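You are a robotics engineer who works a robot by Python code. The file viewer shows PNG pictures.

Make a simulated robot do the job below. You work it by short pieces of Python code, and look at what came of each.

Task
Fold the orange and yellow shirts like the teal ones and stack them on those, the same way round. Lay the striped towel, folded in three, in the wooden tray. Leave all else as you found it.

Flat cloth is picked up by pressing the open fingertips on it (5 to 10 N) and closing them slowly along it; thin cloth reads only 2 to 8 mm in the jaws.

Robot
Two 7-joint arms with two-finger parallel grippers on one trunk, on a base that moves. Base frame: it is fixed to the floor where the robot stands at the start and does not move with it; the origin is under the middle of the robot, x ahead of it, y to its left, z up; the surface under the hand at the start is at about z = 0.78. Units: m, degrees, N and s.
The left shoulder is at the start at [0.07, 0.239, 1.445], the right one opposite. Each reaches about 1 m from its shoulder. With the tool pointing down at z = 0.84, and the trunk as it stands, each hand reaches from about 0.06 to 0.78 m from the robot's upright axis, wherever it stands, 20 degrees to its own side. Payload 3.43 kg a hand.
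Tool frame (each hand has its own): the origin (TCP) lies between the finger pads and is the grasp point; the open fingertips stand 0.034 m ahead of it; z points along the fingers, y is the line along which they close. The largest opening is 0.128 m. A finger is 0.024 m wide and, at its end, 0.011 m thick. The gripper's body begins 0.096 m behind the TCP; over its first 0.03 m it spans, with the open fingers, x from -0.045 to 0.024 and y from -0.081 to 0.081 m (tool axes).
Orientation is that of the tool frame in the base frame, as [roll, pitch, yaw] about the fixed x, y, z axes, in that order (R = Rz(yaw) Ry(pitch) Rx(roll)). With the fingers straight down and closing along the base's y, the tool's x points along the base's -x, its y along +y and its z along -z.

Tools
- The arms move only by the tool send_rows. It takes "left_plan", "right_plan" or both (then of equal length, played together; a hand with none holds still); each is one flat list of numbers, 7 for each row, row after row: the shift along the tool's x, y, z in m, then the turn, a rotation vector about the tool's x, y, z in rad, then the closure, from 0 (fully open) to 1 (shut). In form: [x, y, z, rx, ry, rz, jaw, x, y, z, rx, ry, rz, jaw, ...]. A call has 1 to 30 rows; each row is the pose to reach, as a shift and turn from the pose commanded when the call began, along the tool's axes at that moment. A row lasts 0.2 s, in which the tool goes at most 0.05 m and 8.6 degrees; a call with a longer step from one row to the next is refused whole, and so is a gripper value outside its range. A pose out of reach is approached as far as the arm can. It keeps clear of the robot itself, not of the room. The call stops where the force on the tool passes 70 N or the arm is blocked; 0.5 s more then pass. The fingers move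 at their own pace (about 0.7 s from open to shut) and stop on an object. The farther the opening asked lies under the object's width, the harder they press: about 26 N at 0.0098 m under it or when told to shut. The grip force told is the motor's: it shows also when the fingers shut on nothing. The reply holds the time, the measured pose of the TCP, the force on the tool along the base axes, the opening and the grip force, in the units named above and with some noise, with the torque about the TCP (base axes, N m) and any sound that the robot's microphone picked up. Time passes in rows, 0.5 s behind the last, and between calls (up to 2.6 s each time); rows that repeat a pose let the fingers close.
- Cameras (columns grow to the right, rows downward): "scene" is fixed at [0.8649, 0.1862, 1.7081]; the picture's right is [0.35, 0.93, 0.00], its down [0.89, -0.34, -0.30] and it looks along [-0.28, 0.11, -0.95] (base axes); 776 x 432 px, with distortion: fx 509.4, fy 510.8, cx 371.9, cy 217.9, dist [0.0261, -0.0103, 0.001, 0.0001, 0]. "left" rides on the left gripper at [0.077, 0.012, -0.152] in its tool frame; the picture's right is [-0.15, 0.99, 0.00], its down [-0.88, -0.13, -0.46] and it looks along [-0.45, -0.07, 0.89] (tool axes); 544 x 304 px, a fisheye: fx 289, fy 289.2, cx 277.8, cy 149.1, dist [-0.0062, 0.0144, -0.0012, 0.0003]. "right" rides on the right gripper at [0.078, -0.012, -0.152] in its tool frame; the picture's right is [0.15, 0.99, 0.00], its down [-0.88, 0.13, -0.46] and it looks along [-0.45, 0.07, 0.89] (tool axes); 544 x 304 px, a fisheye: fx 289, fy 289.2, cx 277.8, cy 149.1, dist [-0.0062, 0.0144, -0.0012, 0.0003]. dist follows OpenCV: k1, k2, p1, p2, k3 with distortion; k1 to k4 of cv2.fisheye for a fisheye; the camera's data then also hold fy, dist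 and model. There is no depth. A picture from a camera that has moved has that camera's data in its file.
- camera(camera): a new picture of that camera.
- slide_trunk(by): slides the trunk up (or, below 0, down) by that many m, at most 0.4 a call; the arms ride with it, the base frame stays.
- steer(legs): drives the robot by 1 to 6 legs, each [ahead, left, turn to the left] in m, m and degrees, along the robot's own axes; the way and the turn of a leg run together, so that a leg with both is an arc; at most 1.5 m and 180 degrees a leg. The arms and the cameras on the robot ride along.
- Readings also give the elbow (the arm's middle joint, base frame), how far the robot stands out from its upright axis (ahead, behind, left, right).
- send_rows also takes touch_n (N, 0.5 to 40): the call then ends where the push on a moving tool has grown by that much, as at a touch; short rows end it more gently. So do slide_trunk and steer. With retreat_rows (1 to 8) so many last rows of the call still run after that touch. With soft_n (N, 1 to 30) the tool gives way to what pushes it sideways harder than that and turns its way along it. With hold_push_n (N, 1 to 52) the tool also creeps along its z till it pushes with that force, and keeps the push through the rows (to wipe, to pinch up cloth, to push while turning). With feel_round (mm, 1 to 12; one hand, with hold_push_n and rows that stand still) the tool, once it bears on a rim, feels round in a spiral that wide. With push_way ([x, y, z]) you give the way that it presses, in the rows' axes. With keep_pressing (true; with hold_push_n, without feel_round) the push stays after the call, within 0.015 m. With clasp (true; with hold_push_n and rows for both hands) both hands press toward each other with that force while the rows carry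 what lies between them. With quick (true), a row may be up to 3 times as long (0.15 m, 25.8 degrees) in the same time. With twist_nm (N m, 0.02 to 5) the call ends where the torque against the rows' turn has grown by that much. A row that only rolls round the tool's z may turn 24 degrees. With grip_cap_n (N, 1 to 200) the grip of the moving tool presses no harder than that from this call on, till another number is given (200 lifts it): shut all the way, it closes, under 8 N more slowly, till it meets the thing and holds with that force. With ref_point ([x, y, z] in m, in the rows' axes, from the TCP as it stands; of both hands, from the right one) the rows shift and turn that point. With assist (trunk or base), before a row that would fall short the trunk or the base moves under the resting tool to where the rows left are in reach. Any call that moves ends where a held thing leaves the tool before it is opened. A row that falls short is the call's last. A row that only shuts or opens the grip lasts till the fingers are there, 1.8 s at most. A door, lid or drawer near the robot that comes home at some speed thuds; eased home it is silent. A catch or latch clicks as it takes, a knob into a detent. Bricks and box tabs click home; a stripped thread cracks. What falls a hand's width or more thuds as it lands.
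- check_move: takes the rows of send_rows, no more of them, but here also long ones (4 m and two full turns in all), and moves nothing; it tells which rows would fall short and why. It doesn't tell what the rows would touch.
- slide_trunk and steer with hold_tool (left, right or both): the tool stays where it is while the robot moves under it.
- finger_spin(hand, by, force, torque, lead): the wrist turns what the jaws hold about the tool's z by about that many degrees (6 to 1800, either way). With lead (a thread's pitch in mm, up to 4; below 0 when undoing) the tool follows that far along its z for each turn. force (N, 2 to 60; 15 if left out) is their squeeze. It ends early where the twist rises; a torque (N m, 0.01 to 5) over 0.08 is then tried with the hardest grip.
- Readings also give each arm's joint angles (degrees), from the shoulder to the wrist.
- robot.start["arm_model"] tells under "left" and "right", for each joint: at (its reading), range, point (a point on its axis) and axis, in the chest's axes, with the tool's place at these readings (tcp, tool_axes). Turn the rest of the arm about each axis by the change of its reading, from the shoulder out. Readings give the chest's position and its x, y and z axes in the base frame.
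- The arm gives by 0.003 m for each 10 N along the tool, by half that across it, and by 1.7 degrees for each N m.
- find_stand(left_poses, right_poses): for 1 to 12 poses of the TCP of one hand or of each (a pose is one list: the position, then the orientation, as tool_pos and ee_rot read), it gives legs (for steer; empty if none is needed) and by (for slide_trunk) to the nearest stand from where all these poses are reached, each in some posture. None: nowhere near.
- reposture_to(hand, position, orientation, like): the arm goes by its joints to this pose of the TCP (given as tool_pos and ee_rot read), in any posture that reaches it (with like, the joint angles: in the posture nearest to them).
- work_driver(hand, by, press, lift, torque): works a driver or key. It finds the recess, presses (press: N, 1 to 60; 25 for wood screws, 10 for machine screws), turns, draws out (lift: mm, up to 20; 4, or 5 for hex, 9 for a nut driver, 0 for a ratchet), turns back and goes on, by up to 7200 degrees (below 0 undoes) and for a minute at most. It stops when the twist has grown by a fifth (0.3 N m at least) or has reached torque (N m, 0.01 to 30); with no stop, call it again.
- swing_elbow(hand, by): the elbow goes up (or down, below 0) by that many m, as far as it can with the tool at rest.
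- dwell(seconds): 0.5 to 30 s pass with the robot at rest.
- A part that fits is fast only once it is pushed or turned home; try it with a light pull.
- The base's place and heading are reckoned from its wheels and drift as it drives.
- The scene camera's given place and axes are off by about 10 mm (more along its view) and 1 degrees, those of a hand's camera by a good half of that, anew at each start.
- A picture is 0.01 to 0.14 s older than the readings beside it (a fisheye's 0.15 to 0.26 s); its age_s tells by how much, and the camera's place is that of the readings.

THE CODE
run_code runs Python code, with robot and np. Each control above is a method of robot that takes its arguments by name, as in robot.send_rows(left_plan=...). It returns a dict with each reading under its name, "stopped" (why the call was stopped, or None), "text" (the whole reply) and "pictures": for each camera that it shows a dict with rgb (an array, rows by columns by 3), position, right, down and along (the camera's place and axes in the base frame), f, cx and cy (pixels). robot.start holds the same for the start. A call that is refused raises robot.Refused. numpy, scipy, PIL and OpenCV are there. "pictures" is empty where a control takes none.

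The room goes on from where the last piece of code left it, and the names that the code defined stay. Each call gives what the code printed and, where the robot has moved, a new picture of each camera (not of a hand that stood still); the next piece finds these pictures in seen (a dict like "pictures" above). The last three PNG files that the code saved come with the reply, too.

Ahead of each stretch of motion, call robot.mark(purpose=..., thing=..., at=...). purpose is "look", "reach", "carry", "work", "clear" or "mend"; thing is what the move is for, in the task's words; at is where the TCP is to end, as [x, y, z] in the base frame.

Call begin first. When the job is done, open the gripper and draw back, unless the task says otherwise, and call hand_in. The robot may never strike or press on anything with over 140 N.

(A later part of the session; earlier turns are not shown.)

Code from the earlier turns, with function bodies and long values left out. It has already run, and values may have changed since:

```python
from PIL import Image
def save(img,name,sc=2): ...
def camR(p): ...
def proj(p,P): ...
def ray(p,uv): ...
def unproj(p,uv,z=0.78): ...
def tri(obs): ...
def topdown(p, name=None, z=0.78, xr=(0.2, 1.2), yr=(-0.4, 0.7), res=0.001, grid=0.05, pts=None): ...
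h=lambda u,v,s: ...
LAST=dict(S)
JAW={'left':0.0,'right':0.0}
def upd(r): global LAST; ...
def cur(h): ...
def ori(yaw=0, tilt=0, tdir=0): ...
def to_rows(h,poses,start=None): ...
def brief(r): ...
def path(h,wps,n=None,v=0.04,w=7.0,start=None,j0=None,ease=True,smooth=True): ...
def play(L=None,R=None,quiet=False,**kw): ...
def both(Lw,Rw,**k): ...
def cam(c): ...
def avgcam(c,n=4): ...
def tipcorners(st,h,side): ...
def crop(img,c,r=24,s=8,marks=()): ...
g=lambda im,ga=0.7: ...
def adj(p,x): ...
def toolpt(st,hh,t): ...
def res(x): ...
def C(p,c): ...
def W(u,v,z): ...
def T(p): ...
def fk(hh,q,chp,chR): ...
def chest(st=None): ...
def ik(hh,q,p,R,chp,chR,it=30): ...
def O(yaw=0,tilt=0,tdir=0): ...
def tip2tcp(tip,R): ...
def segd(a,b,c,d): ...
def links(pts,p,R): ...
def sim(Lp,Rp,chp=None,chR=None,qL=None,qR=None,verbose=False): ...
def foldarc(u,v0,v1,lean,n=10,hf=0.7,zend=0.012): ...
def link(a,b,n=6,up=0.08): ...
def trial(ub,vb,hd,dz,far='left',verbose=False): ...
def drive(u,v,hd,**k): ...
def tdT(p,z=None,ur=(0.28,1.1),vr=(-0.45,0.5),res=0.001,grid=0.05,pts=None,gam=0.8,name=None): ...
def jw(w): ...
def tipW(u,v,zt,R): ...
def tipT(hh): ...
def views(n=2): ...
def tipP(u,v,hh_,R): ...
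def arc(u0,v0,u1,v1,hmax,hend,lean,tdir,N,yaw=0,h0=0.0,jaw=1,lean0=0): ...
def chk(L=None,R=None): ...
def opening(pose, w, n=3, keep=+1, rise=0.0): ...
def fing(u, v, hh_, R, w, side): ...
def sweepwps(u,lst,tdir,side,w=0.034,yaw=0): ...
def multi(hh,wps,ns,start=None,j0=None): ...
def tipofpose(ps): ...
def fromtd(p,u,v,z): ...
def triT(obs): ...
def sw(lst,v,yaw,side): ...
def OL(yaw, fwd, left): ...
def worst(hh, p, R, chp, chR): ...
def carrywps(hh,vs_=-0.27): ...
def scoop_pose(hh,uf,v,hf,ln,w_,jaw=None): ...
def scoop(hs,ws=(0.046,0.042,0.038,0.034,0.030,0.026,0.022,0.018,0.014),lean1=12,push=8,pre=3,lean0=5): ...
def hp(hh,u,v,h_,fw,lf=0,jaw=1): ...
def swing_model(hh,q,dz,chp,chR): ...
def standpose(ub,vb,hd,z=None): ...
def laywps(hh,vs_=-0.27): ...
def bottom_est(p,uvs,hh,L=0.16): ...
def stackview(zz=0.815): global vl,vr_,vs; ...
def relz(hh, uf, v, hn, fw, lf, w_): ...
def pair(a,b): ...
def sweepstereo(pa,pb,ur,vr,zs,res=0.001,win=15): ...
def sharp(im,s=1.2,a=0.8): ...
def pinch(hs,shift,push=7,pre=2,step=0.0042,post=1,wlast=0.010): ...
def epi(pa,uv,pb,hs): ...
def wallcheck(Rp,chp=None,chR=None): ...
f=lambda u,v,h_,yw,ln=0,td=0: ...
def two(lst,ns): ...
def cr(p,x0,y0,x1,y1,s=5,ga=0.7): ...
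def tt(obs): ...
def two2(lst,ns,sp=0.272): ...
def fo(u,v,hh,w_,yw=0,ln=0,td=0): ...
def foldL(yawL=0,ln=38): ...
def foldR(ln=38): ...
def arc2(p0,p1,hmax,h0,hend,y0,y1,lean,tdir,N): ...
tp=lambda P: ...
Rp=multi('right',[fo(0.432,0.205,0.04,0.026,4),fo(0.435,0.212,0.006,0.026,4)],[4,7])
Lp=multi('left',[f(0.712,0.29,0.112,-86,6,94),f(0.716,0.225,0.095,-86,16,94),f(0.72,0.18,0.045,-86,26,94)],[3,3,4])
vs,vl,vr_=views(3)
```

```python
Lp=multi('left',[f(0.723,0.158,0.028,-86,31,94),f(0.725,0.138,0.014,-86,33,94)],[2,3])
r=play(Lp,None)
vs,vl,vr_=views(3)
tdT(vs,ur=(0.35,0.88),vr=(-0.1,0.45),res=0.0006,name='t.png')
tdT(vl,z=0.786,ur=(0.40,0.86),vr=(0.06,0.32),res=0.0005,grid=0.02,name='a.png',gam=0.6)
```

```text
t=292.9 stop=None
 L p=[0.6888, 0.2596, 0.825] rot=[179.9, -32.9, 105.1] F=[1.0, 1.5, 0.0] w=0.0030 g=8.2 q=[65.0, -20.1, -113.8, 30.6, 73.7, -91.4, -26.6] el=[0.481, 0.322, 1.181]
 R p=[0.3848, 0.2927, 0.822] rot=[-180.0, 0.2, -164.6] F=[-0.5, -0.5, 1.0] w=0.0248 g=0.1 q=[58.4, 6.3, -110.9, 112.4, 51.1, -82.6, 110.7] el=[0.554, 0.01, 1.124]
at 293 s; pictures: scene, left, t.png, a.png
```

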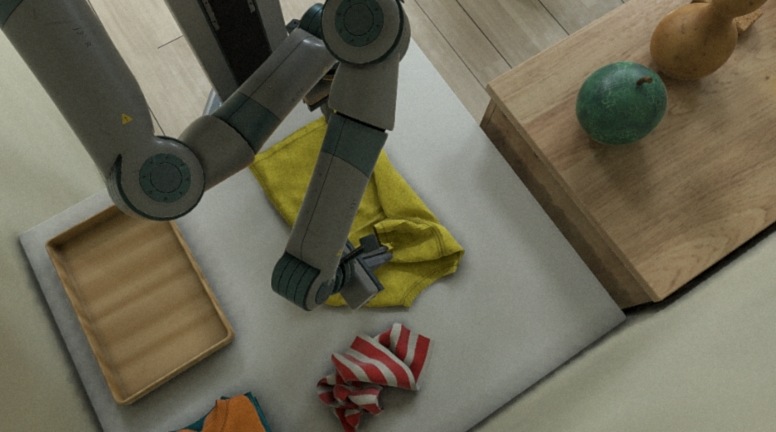

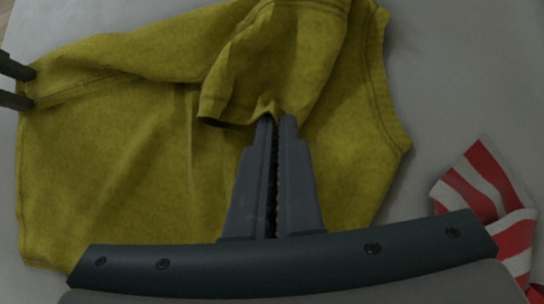

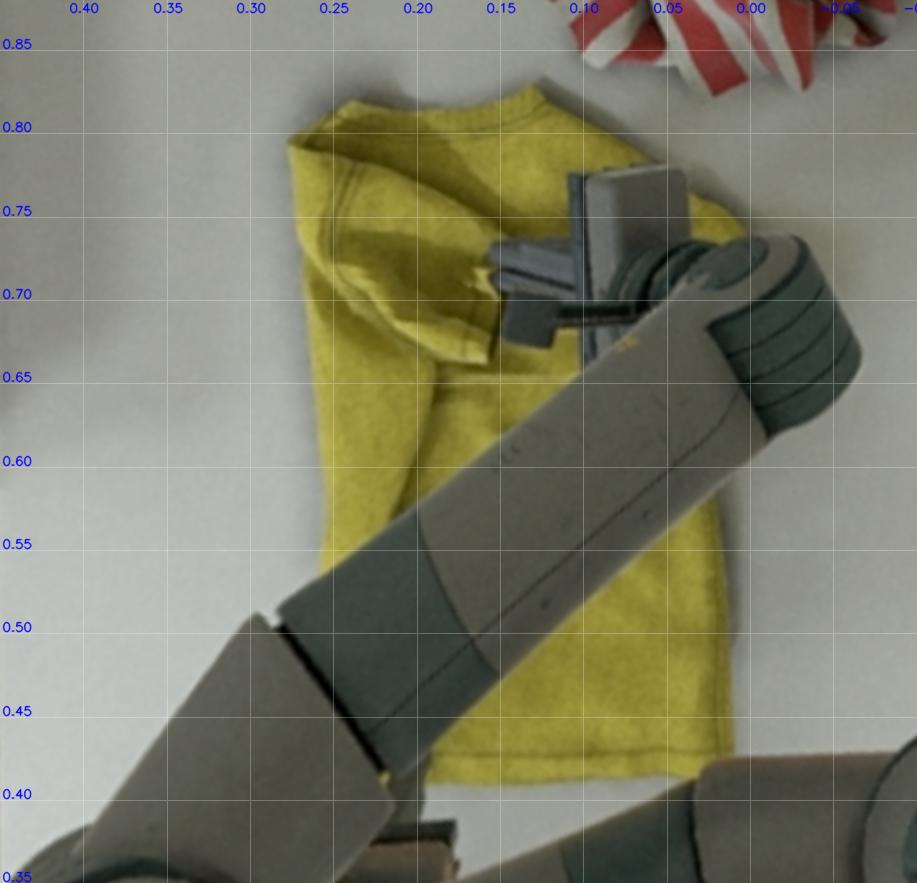

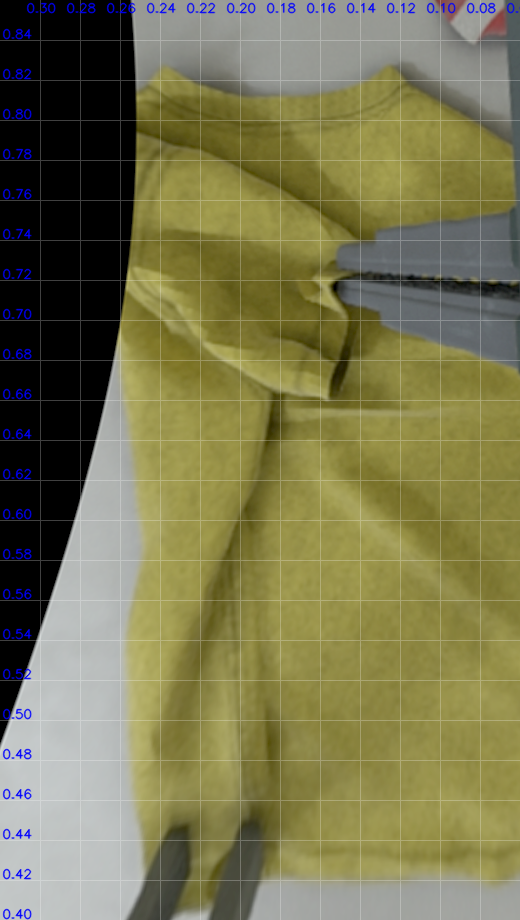

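```python
pe=Lp[-1]
Lp=[(pe[0],pe[1],jw(w_)) for w_ in (0.014,0.026,0.036)]
Lp+=multi('left',[fo(0.724,0.122,0.045,0.038,-86,27,94),fo(0.70,0.04,0.075,0.04,-86,10,94),fo(0.688,-0.012,0.055,0.04,-86,0,94)],[2,4,3],start=Lp[-1][:2],j0=Lp[-1][2])
Rp=multi('right',[fo(0.434,0.208,0.04,0.028,4),fo(0.432,0.11,0.065,0.034,4),fo(0.435,0.033,0.04,0.034,4)],[3,5,4])
print(sim(Lp,Rp)[0],wallcheck(Rp)); chk(Lp,Rp)
```

```text
{'eL': 0.0, 'eR': 0.0, 'gap': 0.009, 'wall': 0.087, 'back': 0.242, 'lim': 1.959, 'body': 0.088} [-0.123 -0.123 -0.124 -0.131 -0.149 -0.173 -0.199 -0.222 -0.243 -0.264
 -0.285 -0.305]
every row is in reach
at 293 s; pictures: scene
```

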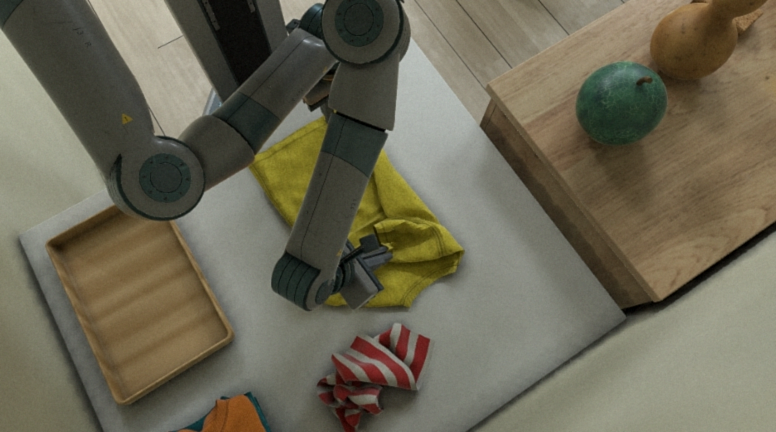

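```python
sim(Lp,Rp,verbose=True)
Lp=[(pe[0],pe[1],jw(w_)) for w_ in (0.014,0.026,0.036)]
Lp+=multi('left',[fo(0.724,0.126,0.045,0.038,-86,22,94),fo(0.70,0.05,0.075,0.04,-86,5,94),fo(0.688,-0.012,0.055,0.04,-86,0,94)],[2,4,3],start=Lp[-1][:2],j0=Lp[-1][2])
Rp=multi('right',[fo(0.428,0.205,0.03,0.028,4),fo(0.42,0.10,0.05,0.034,4),fo(0.432,0.04,0.045,0.034,4),fo(0.435,0.033,0.035,0.034,4)],[2,4,4,2])
print(sim(Lp,Rp,verbose=True)[0],wallcheck(Rp))
```

```text
0 gap 0.022 [  64.  -21. -112.   27.   71.  -92.  -29.] [0.53 0.21 1.18] [  59.    6. -110.  113.   53.  -83.  111.] [ 0.55 -0.1   1.13]
1 gap 0.014 [  64.  -21. -112.   27.   71.  -92.  -29.] [0.53 0.21 1.18] [  60.    6. -109.  115.   54.  -84.  111.] [ 0.55 -0.1   1.14]
2 gap 0.009 [  64.  -21. -112.   27.   71.  -92.  -29.] [0.53 0.21 1.18] [  61.    7. -109.  116.   54.  -85.  112.] [ 0.56 -0.1   1.14]
3 gap 0.047 [  70.  -18. -118.   38.   82.  -89.  -23.] [0.55 0.24 1.21] [  62.    8. -109.  118.   55.  -86.  112.] [ 0.56 -0.11  1.14]
4 gap 0.073 [  73.  -16. -118.   44.   85.  -87.  -20.] [0.57 0.25 1.23] [  62.   10. -109.  121.   55.  -86.  113.] [ 0.56 -0.13  1.15]
5 gap 0.099 [  75.  -14. -117.   50.   86.  -84.  -17.] [0.58 0.26 1.24] [  63.   13. -109.  124.   54.  -86.  113.] [ 0.56 -0.15  1.16]
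6 gap 0.110 [  77.  -13. -116.   55.   87.  -82.  -15.] [0.58 0.27 1.25] [  64.   17. -110.  127.   54.  -85.  112.] [ 0.56 -0.18  1.16]
7 gap 0.116 [  78.  -12. -114.   58.   87.  -79.  -13.] [0.59 0.28 1.26] [  64.   20. -110.  129.   53.  -85.  112.] [ 0.55 -0.2   1.17]
8 gap 0.120 [  78.  -11. -113.   60.   87.  -76.  -11.] [0.59 0.28 1.26] [  64.   23. -111.  131.   52.  -84.  110.] [ 0.55 -0.22  1.17]
9 gap 0.123 [  77.  -11. -112.   61.   86.  -74.  -10.] [0.59 0.28 1.26] [  64.   26. -112.  131.   50.  -83.  109.] [ 0.54 -0.24  1.17]
10 gap 0.123 [  76.  -11. -111.   62.   86.  -71.  -10.] [0.59 0.28 1.25] [  64.   29. -113.  132.   49.  -81.  107.] [ 0.53 -0.26  1.18]
11 gap 0.117 [  75.  -11. -111.   61.   85.  -67.  -10.] [0.58 0.28 1.24] [  64.   31. -115.  131.   47.  -79.  105.] [ 0.52 -0.28  1.18]
0 gap 0.025 [  64.  -21. -112.   27.   71.  -92.  -29.] [0.53 0.21 1.18] [  59.    6. -110.  114.   52.  -84.  111.] [ 0.55 -0.1   1.13]
1 gap 0.020 [  64.  -21. -112.   27.   71.  -92.  -29.] [0.53 0.21 1.18] [  60.    7. -110.  116.   53.  -85.  112.] [ 0.55 -0.11  1.13]
2 gap 0.023 [  64.  -21. -112.   27.   71.  -92.  -29.] [0.53 0.21 1.18] [  61.    9. -110.  119.   53.  -85.  113.] [ 0.55 -0.12  1.14]
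3 gap 0.092 [  72.  -15. -120.   43.   85.  -86.  -21.] [0.57 0.25 1.22] [  61.   13. -111.  123.   52.  -85.  113.] [ 0.55 -0.15  1.14]
4 gap 0.134 [  76.  -11. -119.   53.   87.  -81.  -17.] [0.58 0.28 1.24] [  62.   17. -112.  127.   51.  -85.  113.] [ 0.55 -0.18  1.15]
5 gap 0.152 [  78.   -9. -118.   58.   88.  -79.  -15.] [0.59 0.3  1.25] [  63.   21. -113.  130.   50.  -84.  112.] [ 0.54 -0.21  1.16]
6 gap 0.157 [  79.   -8. -116.   62.   88.  -76.  -13.] [0.6  0.31 1.26] [  63.   24. -113.  131.   49.  -83.  111.] [ 0.54 -0.23  1.16]
7 gap 0.147 [  79.   -7. -115.   66.   88.  -73.  -11.] [0.6  0.31 1.27] [  64.   26. -114.  132.   48.  -82.  110.] [ 0.53 -0.25  1.17]
8 gap 0.137 [  79.   -6. -113.   67.   87.  -70.   -9.] [0.6  0.32 1.27] [  64.   29. -115.  132.   48.  -81.  108.] [ 0.53 -0.27  1.18]
9 gap 0.131 [  78.   -8. -113.   66.   87.  -69.   -9.] [0.6  0.31 1.26] [  64.   30. -115.  132.   48.  -80.  107.] [ 0.53 -0.27  1.18]
10 gap 0.124 [  77.   -9. -112.   64.   87.  -68.   -9.] [0.59 0.29 1.25] [  64.   31. -115.  132.   47.  -79.  106.] [ 0.52 -0.28  1.18]
11 gap 0.118 [  75.  -11. -112.   61.   86.  -67.  -10.] [0.58 0.28 1.24] [  64.   31. -116.  131.   47.  -78.  106.] [ 0.52 -0.28  1.18]
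{'eL': 0.0, 'eR': 0.0, 'gap': 0.02, 'wall': 0.088, 'back': 0.242, 'lim': 1.959, 'body': 0.081} [-0.124 -0.128 -0.143 -0.172 -0.206 -0.233 -0.254 -0.273 -0.288 -0.298
 -0.303 -0.305]
at 293 s; pictures: none, as the robot has not moved
```

```python
c=cur('right'); hold=(c[0],c[1],JAW['right'])
Rp=[hold]*3+multi('right',[fo(0.430,0.205,0.03,0.028,4),fo(0.428,0.10,0.055,0.034,4),fo(0.435,0.033,0.035,0.034,4)],[2,4,3])
print(sim(Lp,Rp)[0],wallcheck(Rp).min())
robot.mark(purpose='reach',thing='yellow shirt right sleeve and hem corner',at=list(map(float,Lp[-1][0])))
r=play(Lp,Rp); print(T(r['right_elbow']))
vs,vl,vr_=views(4)
tdT(vs,ur=(0.35,0.88),vr=(-0.1,0.45),res=0.0006,name='t.png')
a=tdT(vl,z=0.79,ur=(0.6,0.8),vr=(-0.08,0.1),res=0.0003,grid=0.02,gam=0.6);b=tdT(vr_,z=0.781,ur=(0.36,0.56),vr=(-0.04,0.28),res=0.0003,grid=0.02)
Image.fromarray(np.hstack([a,b])).save('a.png')
```

```text
{'eL': 0.0, 'eR': 0.0, 'gap': 0.032, 'wall': 0.088, 'back': 0.242, 'lim': 1.959, 'body': 0.086} -0.305
t=295.9 stop=None
 L p=[0.6771, 0.1231, 0.8724] rot=[-179.8, -0.1, 105.5] F=[0.1, 0.5, -0.1] w=0.0386 g=0.1 q=[70.4, -9.6, -102.0, 62.4, 76.3, -73.8, -9.8] el=[0.508, 0.401, 1.212]
 R p=[0.4206, 0.1175, 0.8513] rot=[180.0, -0.1, -164.7] F=[0.3, -0.4, 0.5] w=0.0337 g=0.1 q=[63.4, 31.4, -115.3, 131.5, 46.2, -79.1, 105.8] el=[0.565, -0.173, 1.175]
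[ 0.5201486  -0.28035591  1.175     ]
at 296 s; pictures: scene, right, left, t.png, a.png
```

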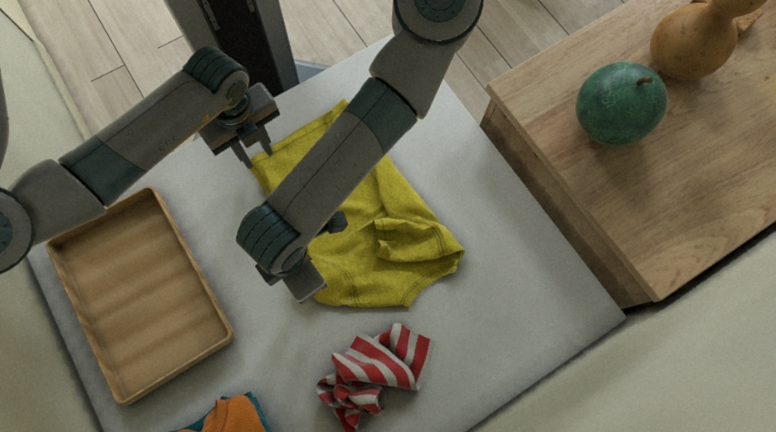

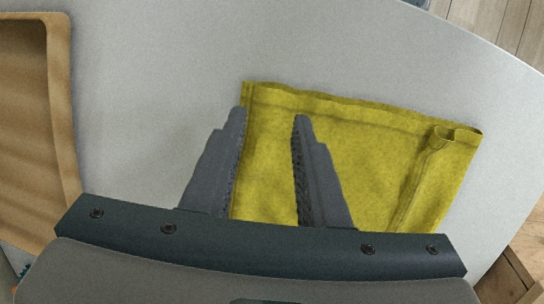

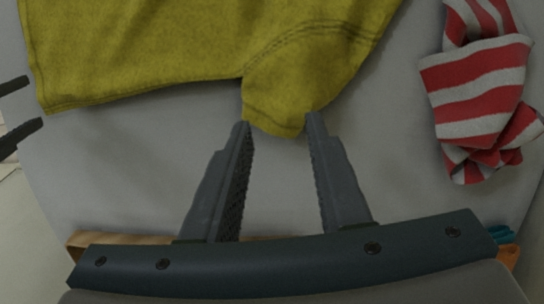

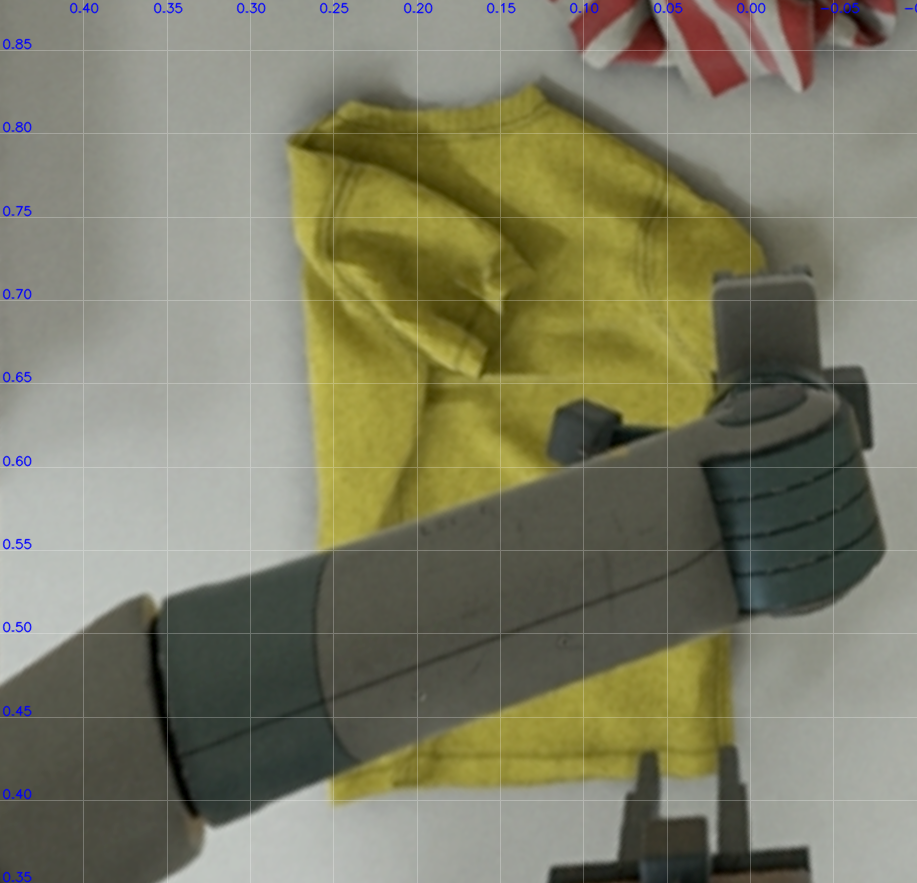

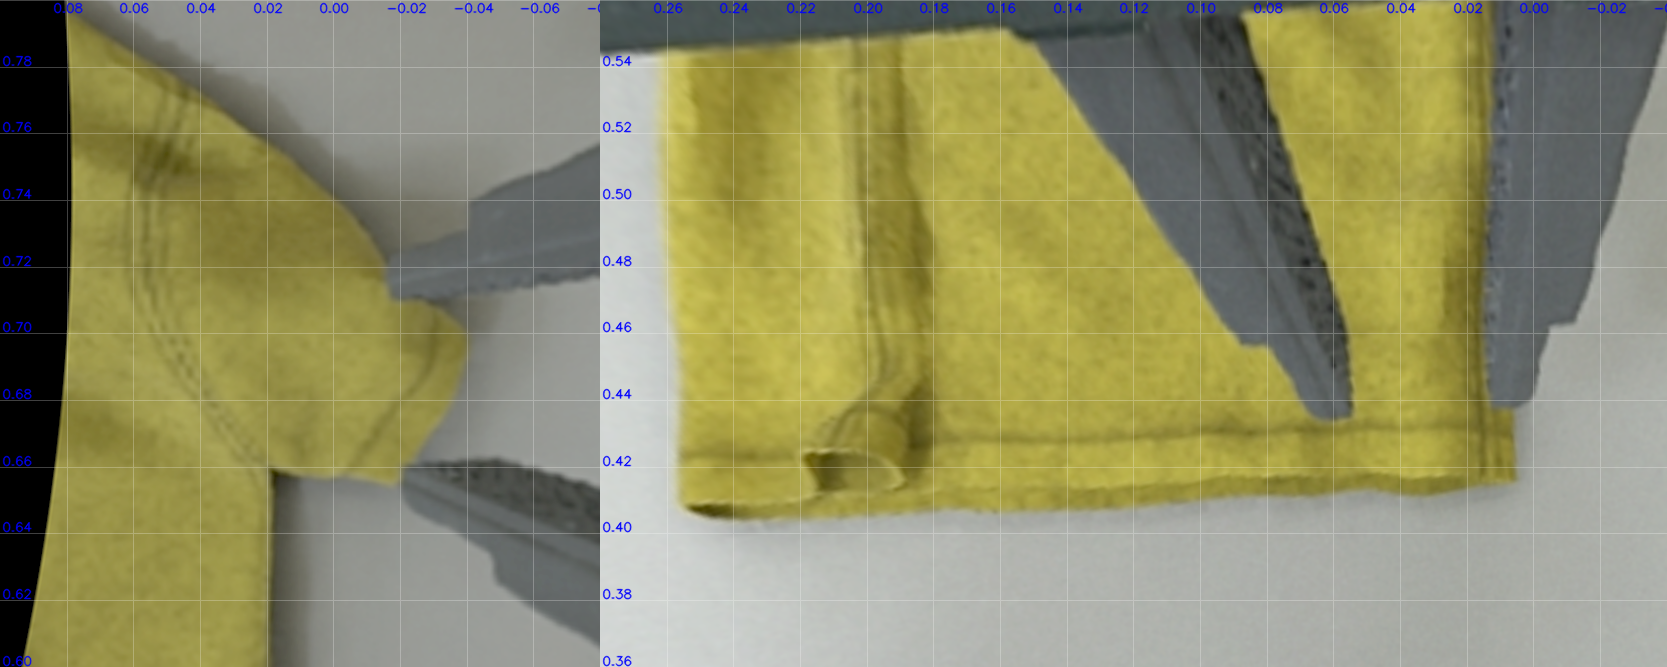

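```python
Lp=multi('left',[fo(0.694,-0.024,0.022,0.04,-86),fo(0.694,-0.025,0.001,0.04,-86)],[2,3])
Rp=multi('right',[fo(0.434,0.030,0.014,0.034,4),fo(0.434,0.030,0.0005,0.034,4)],[2,3])
robot.mark(purpose='reach',thing='yellow shirt right sleeve and hem corner',at=list(map(float,Lp[-1][0])))
r=play(Lp,Rp,quiet=True)
r=pinch(['left','right'],{'left':[0.010,0.001,0],'right':[0,0.017,0]},push=6.5)
tl=tipT('left');tr=tipT('right')
AL=arc2((tl[0],tl[1]),(0.69,0.198),0.075,0.0,0.028,-86,-86,32,-86,15)
AR=arc2((tr[0],tr[1]),(0.431,0.092),0.026,0.0,0.012,4,4,38,-86,15)
print([round(np.linalg.norm(tp(a)-tp(b)),3) for a,b in zip(AL,AR)])
print(sim(AL,AR)[0],wallcheck(AR).min()); chk(AL,AR)
vs,vl,vr_=views(2)
save(g(np.vstack([vl['rgb'],vr_['rgb']]),0.6),'l.png',2)
```

```text
t=300.1 stop=None
 L p=[0.6944, 0.1128, 0.8169] rot=[-179.9, 0.0, 105.3] F=[-1.8, -0.3, 6.2] w=0.0050 g=26.1 q=[64.6, -15.5, -102.4, 45.9, 75.1, -69.7, -19.2] el=[0.488, 0.354, 1.179]
 R p=[0.4166, 0.1305, 0.8165] rot=[179.8, -0.2, -164.7] F=[0.4, -2.3, 6.4] w=0.0050 g=8.6 q=[60.2, 29.1, -116.1, 126.1, 43.7, -76.7, 105.0] el=[0.557, -0.159, 1.153]
left tip [ 7.03e-01 -2.55e-02  4.00e-04]
right tip [0.434  0.0464 0.    ]
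[np.float64(0.278), np.float64(0.277), np.float64(0.275), np.float64(0.274), np.float64(0.272), np.float64(0.271), np.float64(0.271), np.float64(0.271), np.float64(0.272), np.float64(0.274), np.float64(0.276), np.float64(0.278), np.float64(0.279), np.float64(0.28), np.float64(0.28)]
{'eL': 0.0, 'eR': 0.0, 'gap': 0.114, 'wall': 0.112, 'back': 0.27, 'lim': 9.301, 'body': 0.082} -0.284
every row is in reach
at 300 s; pictures: scene, right, left, l.png
```

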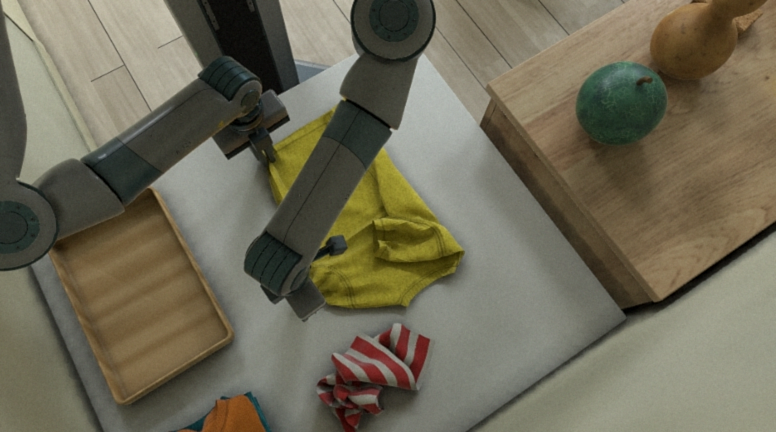

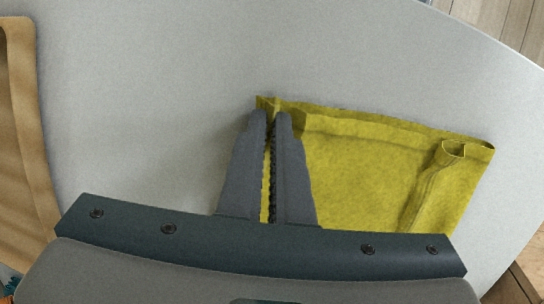

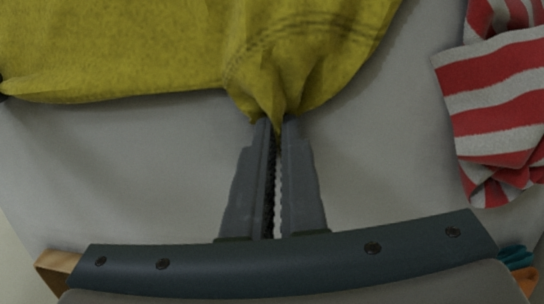

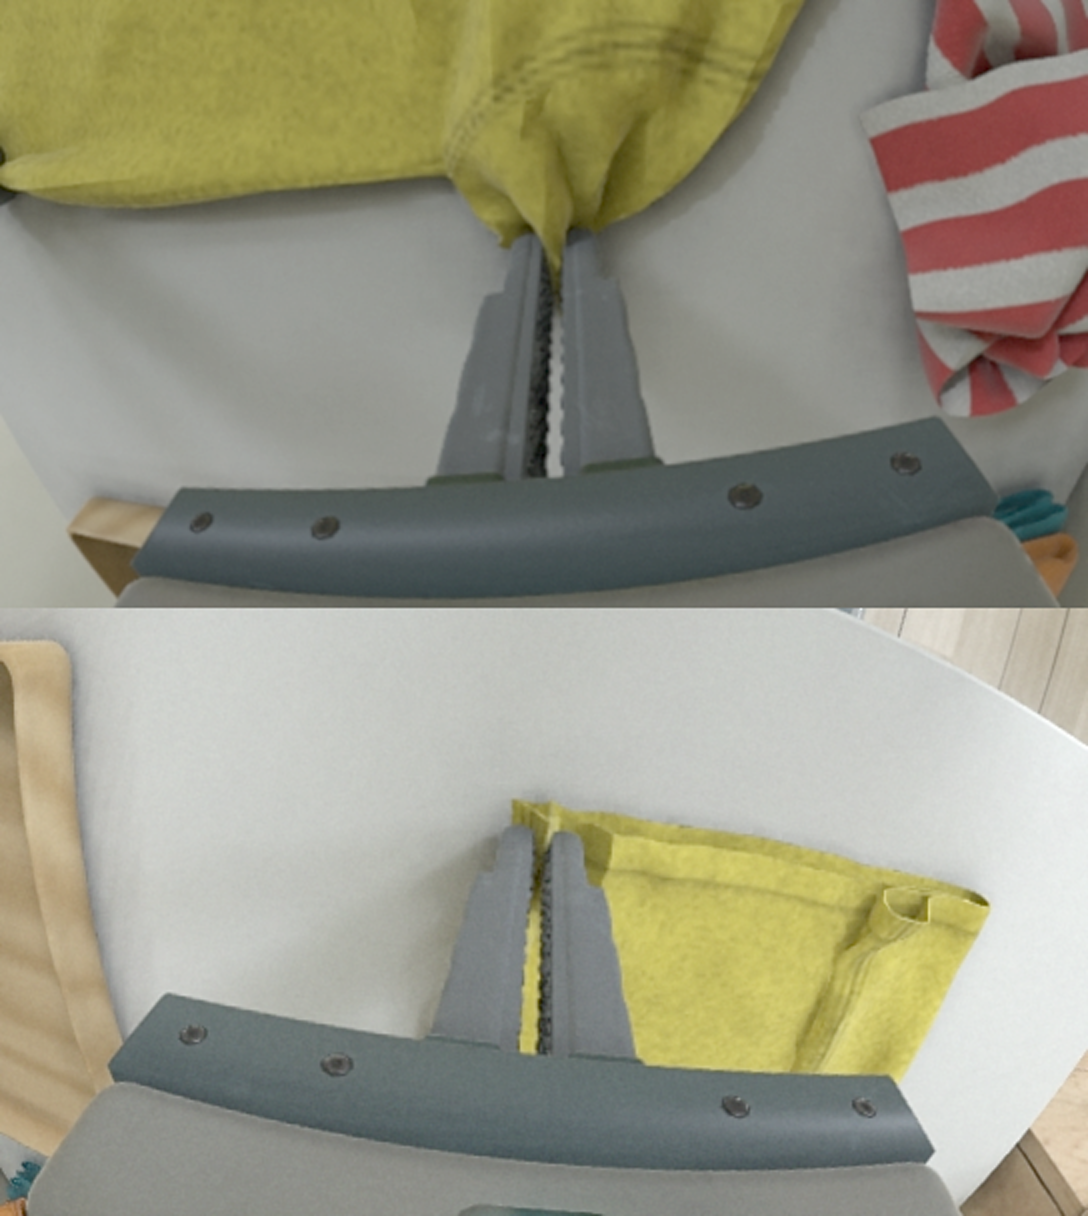

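```python
print([tp(a).round(3) for a in AL[9:]])
robot.mark(purpose='work',thing='yellow shirt right side',at=list(map(float,AL[-1][0])))
r=play(AL[:11],AR[:11])
vs,vl,vr_=views(3)
tdT(vs,ur=(0.35,0.88),vr=(-0.1,0.45),res=0.0006,name='t.png')
save(g(np.vstack([vl['rgb'],vr_['rgb']]),0.6),'l.png',2)
```

```text
[array([0.693, 0.147, 0.08 ]), array([0.692, 0.165, 0.07 ]), array([0.691, 0.179, 0.058]), array([0.691, 0.189, 0.047]), array([0.69 , 0.195, 0.036]), array([0.69 , 0.198, 0.028])]
t=303.5 stop=None
 L p=[0.6435, 0.313, 0.8794] rot=[179.8, 24.9, 105.1] F=[-0.9, -0.3, -0.3] w=0.0046 g=25.7 q=[65.1, 28.5, -94.5, 94.3, 74.4, -52.2, -20.1] el=[0.4179, 0.667, 1.191]
 R p=[0.4013, 0.1864, 0.8363] rot=[-150.4, 0.2, -164.7] F=[2.6, 0.1, 1.2] w=0.0046 g=7.8 q=[62.9, 1.9, -119.2, 110.8, 65.7, -101.7, 116.9] el=[0.563, 0.043, 1.149]
at 304 s; pictures: scene, right, left, t.png, l.png
```

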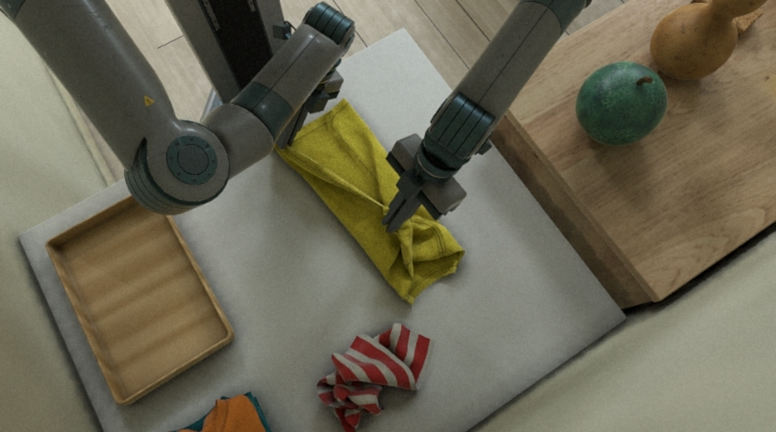

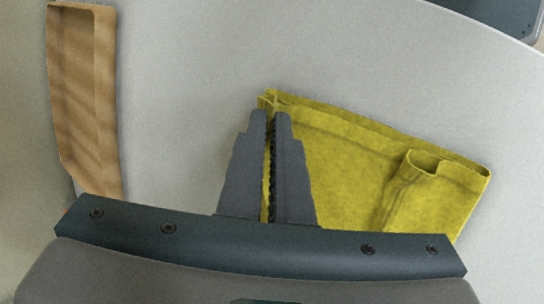

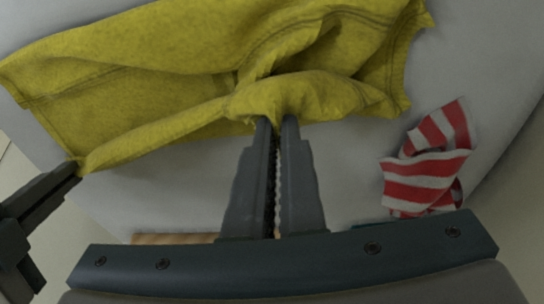

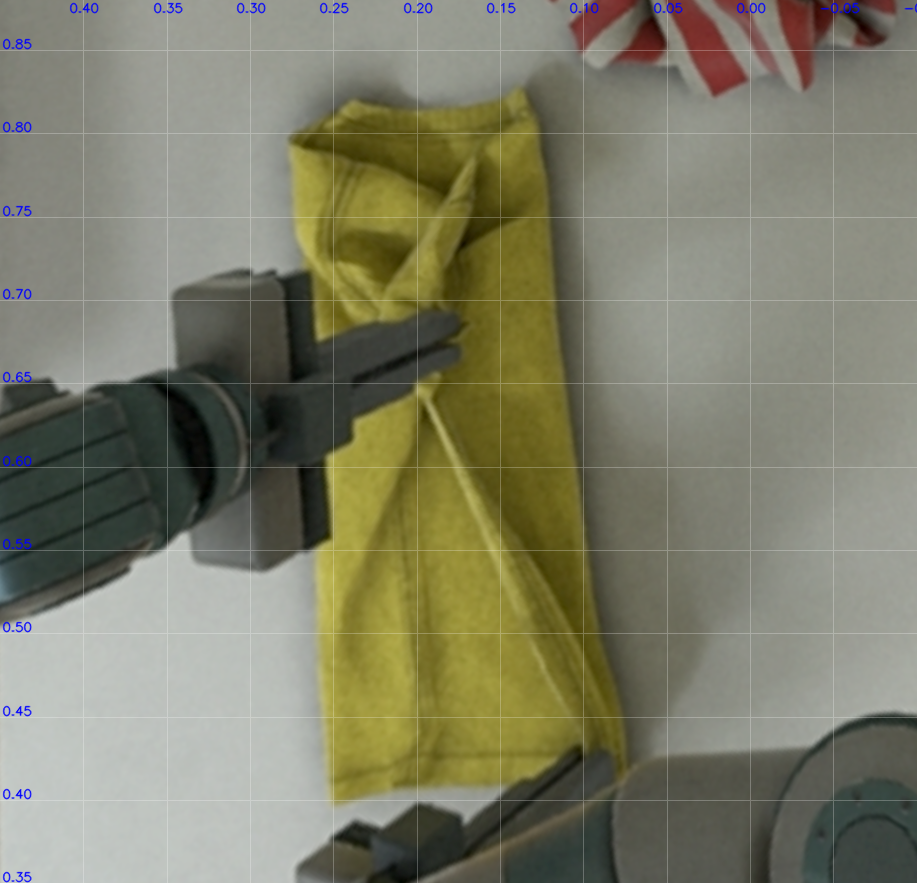

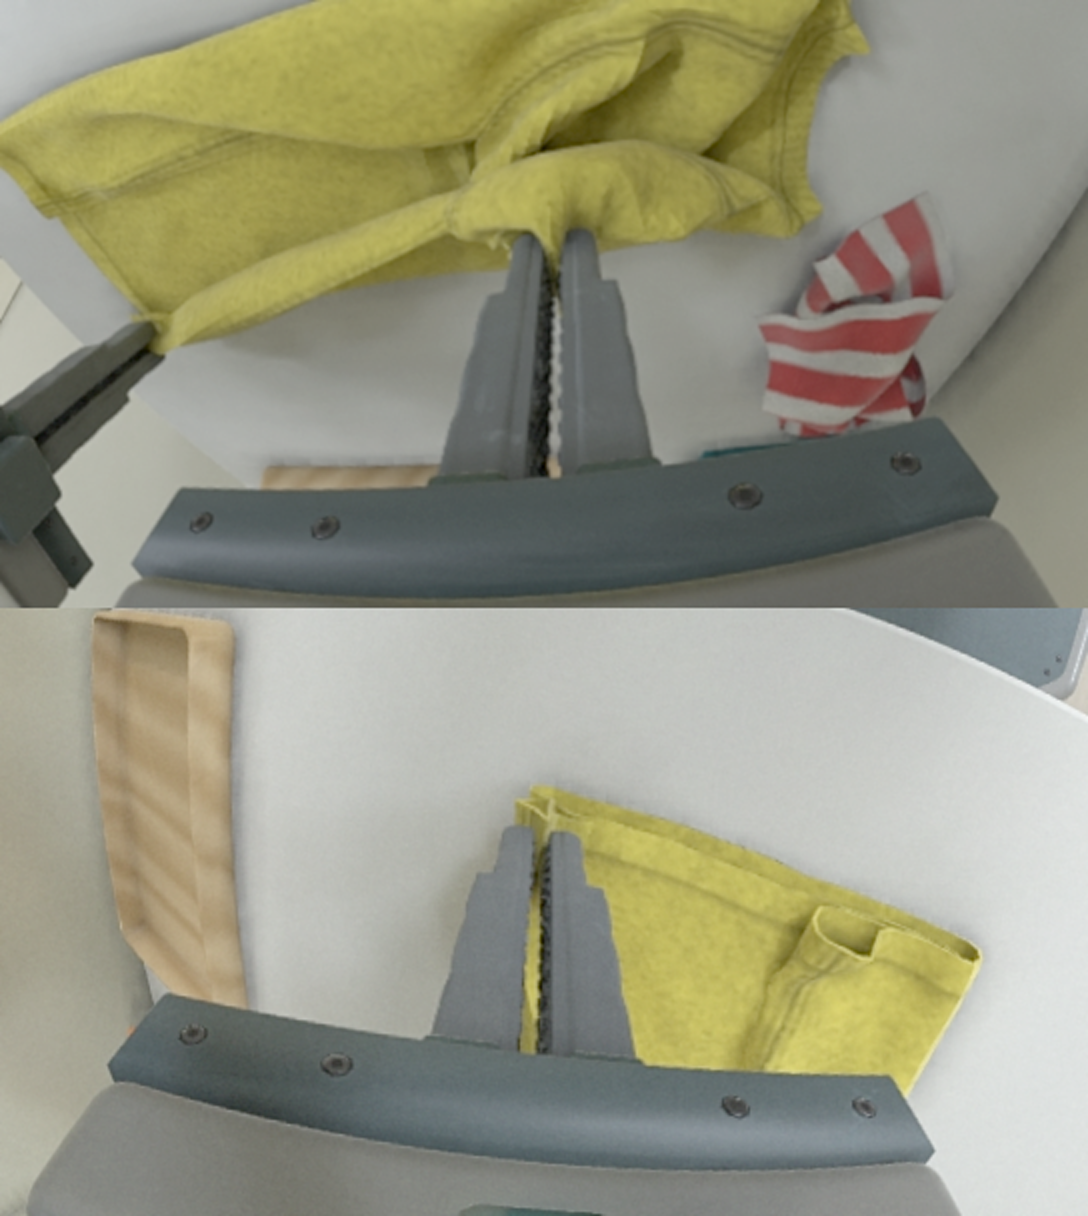

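```python
Lp=multi('left',[f(0.696,0.125,0.078,-86,25,-86),f(0.698,0.098,0.06,-86,28,-86),f(0.695,0.12,0.048,-86,35,-86),f(0.692,0.142,0.026,-86,38,-86)],[2,2,3,3])
Rp=[AR[10]]*6+AR[11:]
print(sim(Lp,Rp)[0])
r=play(Lp,Rp)
vs,vl,vr_=views(3)
tdT(vs,ur=(0.35,0.88),vr=(-0.1,0.45),res=0.0006,name='t.png')
save(g(np.vstack([vl['rgb'],vr_['rgb']]),0.6),'l.png',2)
```

```text
{'eL': 0.0, 'eR': 0.0, 'gap': 0.112, 'wall': 0.286, 'back': 0.279, 'lim': 10.612, 'body': 0.08}
t=306.8 stop=None
 L p=[0.645, 0.2953, 0.8354] rot=[-179.8, 38.0, 105.4] F=[-0.4, -0.5, -0.5] w=0.0046 g=25.7 q=[56.3, 29.2, -90.7, 87.7, 82.5, -38.8, -35.9] el=[0.387, 0.666, 1.141]
 R p=[0.3996, 0.1943, 0.8209] rot=[-141.9, -0.3, -164.7] F=[2.9, 0.8, 2.2] w=0.0046 g=6.9 q=[62.9, -4.9, -123.9, 101.6, 71.9, -102.8, 116.3] el=[0.548, 0.09, 1.148]
at 307 s; pictures: scene, right, left, t.png, l.png
```

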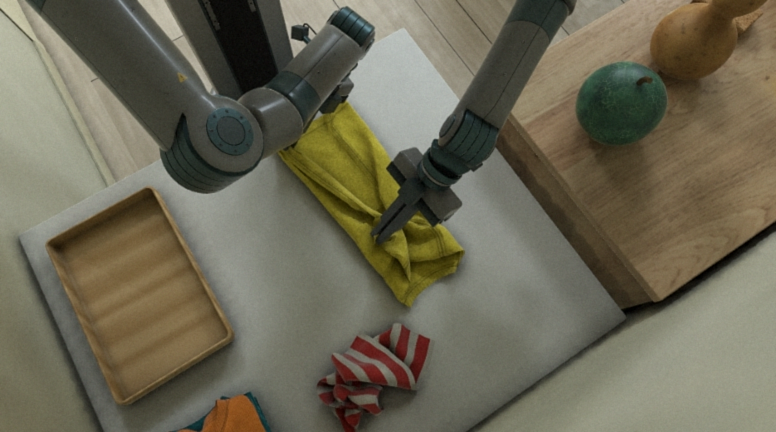

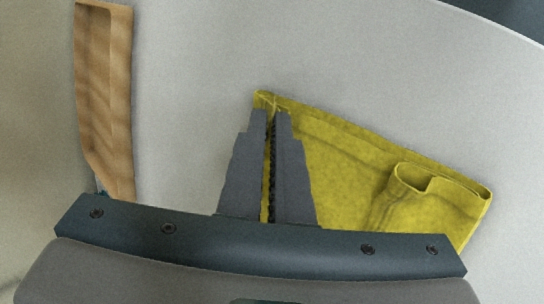

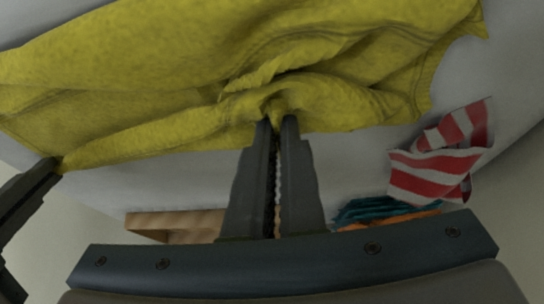

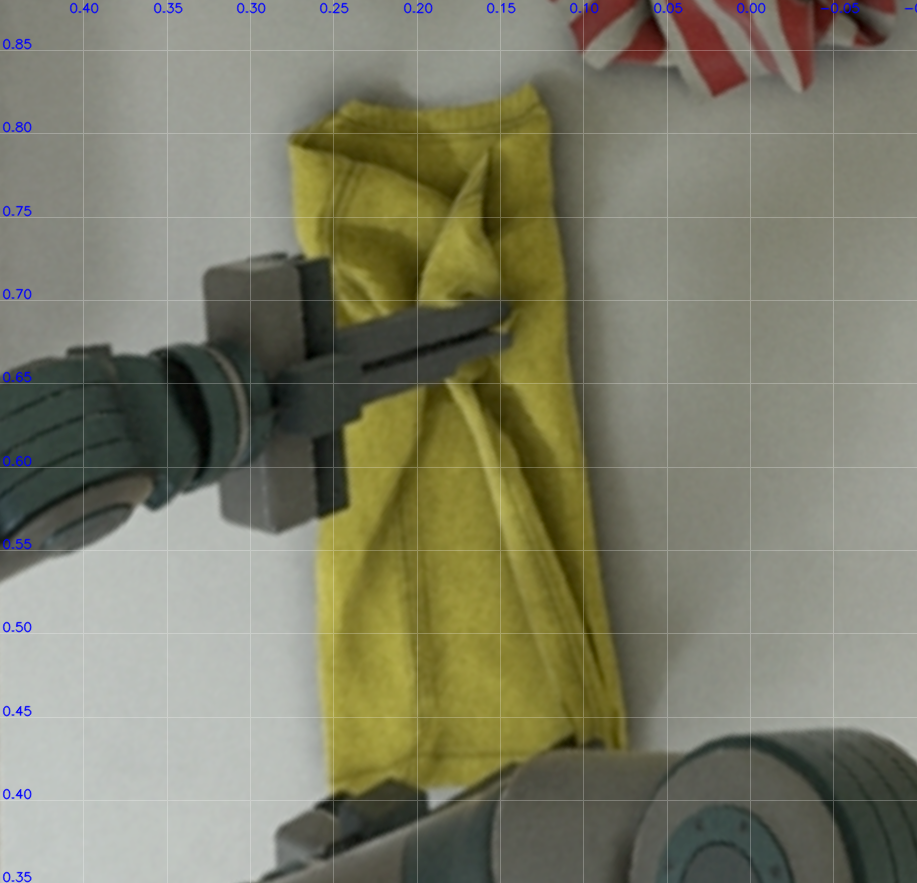

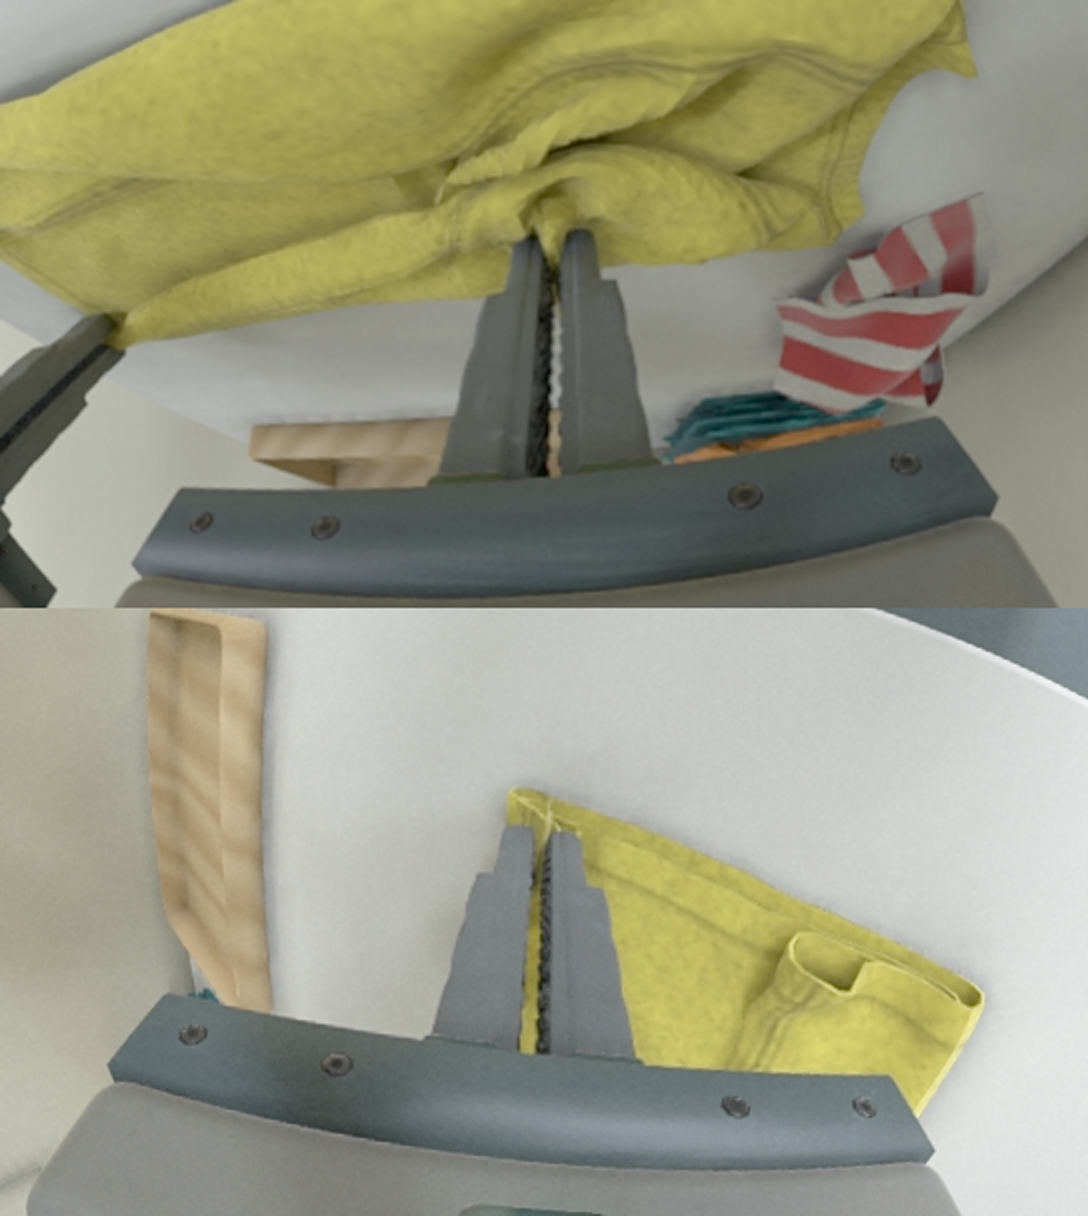

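```python
pe=Lp[-1]
Lp=[(pe[0],pe[1],jw(w_)) for w_ in (0.016,0.03,0.042)]
Lp+=multi('left',[fo(0.692,0.16,0.06,0.042,-86,30,-86),fo(0.695,0.135,0.085,0.042,-86,0,-86)],[3,6],start=Lp[-1][:2],j0=Lp[-1][2])
Rp=opening(AR[-1],0.034,keep=1)
Rw=sweepwps(0.436,[(0.072,0.032,30),(0.048,0.028,12),(0.060,0.021,5),(0.087,0.016,0),(0.117,0.012,0),(0.138,0.012,0)],-86,-1,yaw=4)+[fo(0.442,0.135,0.028,0.026,4),fo(0.448,0.108,0.02,0.026,4),fo(0.45,0.108,0.006,0.026,4)]
Rp+=multi('right',Rw,[2,3,2,2,2,2,2,2,2],start=Rp[-1][:2],j0=Rp[-1][2])
Lp=Lp+[Lp[-1]]*(len(Rp)-len(Lp))
print(len(Rp),sim(Lp,Rp)[0],wallcheck(Rp).min())
robot.mark(purpose='work',thing='yellow shirt right side',at=list(map(float,Rp[-1][0])))
r=play(Lp,Rp)
vs,vl,vr_=views(4)
tdT(vs,ur=(0.35,0.88),vr=(-0.1,0.45),res=0.0006,name='t.png')
tdT(vl,z=0.80,ur=(0.58,0.84),vr=(0.06,0.26),res=0.00025,grid=0.02,name='a.png',gam=0.6)
save(g(np.vstack([vl['rgb'],vr_['rgb']]),0.6),'l.png',2)
```

```text
22 {'eL': 0.0, 'eR': 0.0, 'gap': 0.109, 'wall': 0.168, 'back': 0.277, 'lim': 12.041, 'body': 0.08} -0.237
t=312.5 stop=None
 L p=[0.655, 0.2675, 0.9018] rot=[179.7, 0.3, 105.3] F=[-0.3, 0.5, -0.2] w=0.0416 g=0.0 q=[73.9, 10.9, -101.1, 85.9, 74.2, -74.9, -7.3] el=[0.495, 0.554, 1.235]
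 R p=[0.4194, 0.1935, 0.8225] rot=[-179.8, 0.1, -164.7] F=[0.6, -0.7, 1.4] w=0.0257 g=0.2 q=[65.4, 18.4, -119.0, 121.3, 49.2, -74.7, 111.0] el=[0.583, -0.078, 1.171]
at 312 s; pictures: scene, right, left, t.png, a.png, l.png
```

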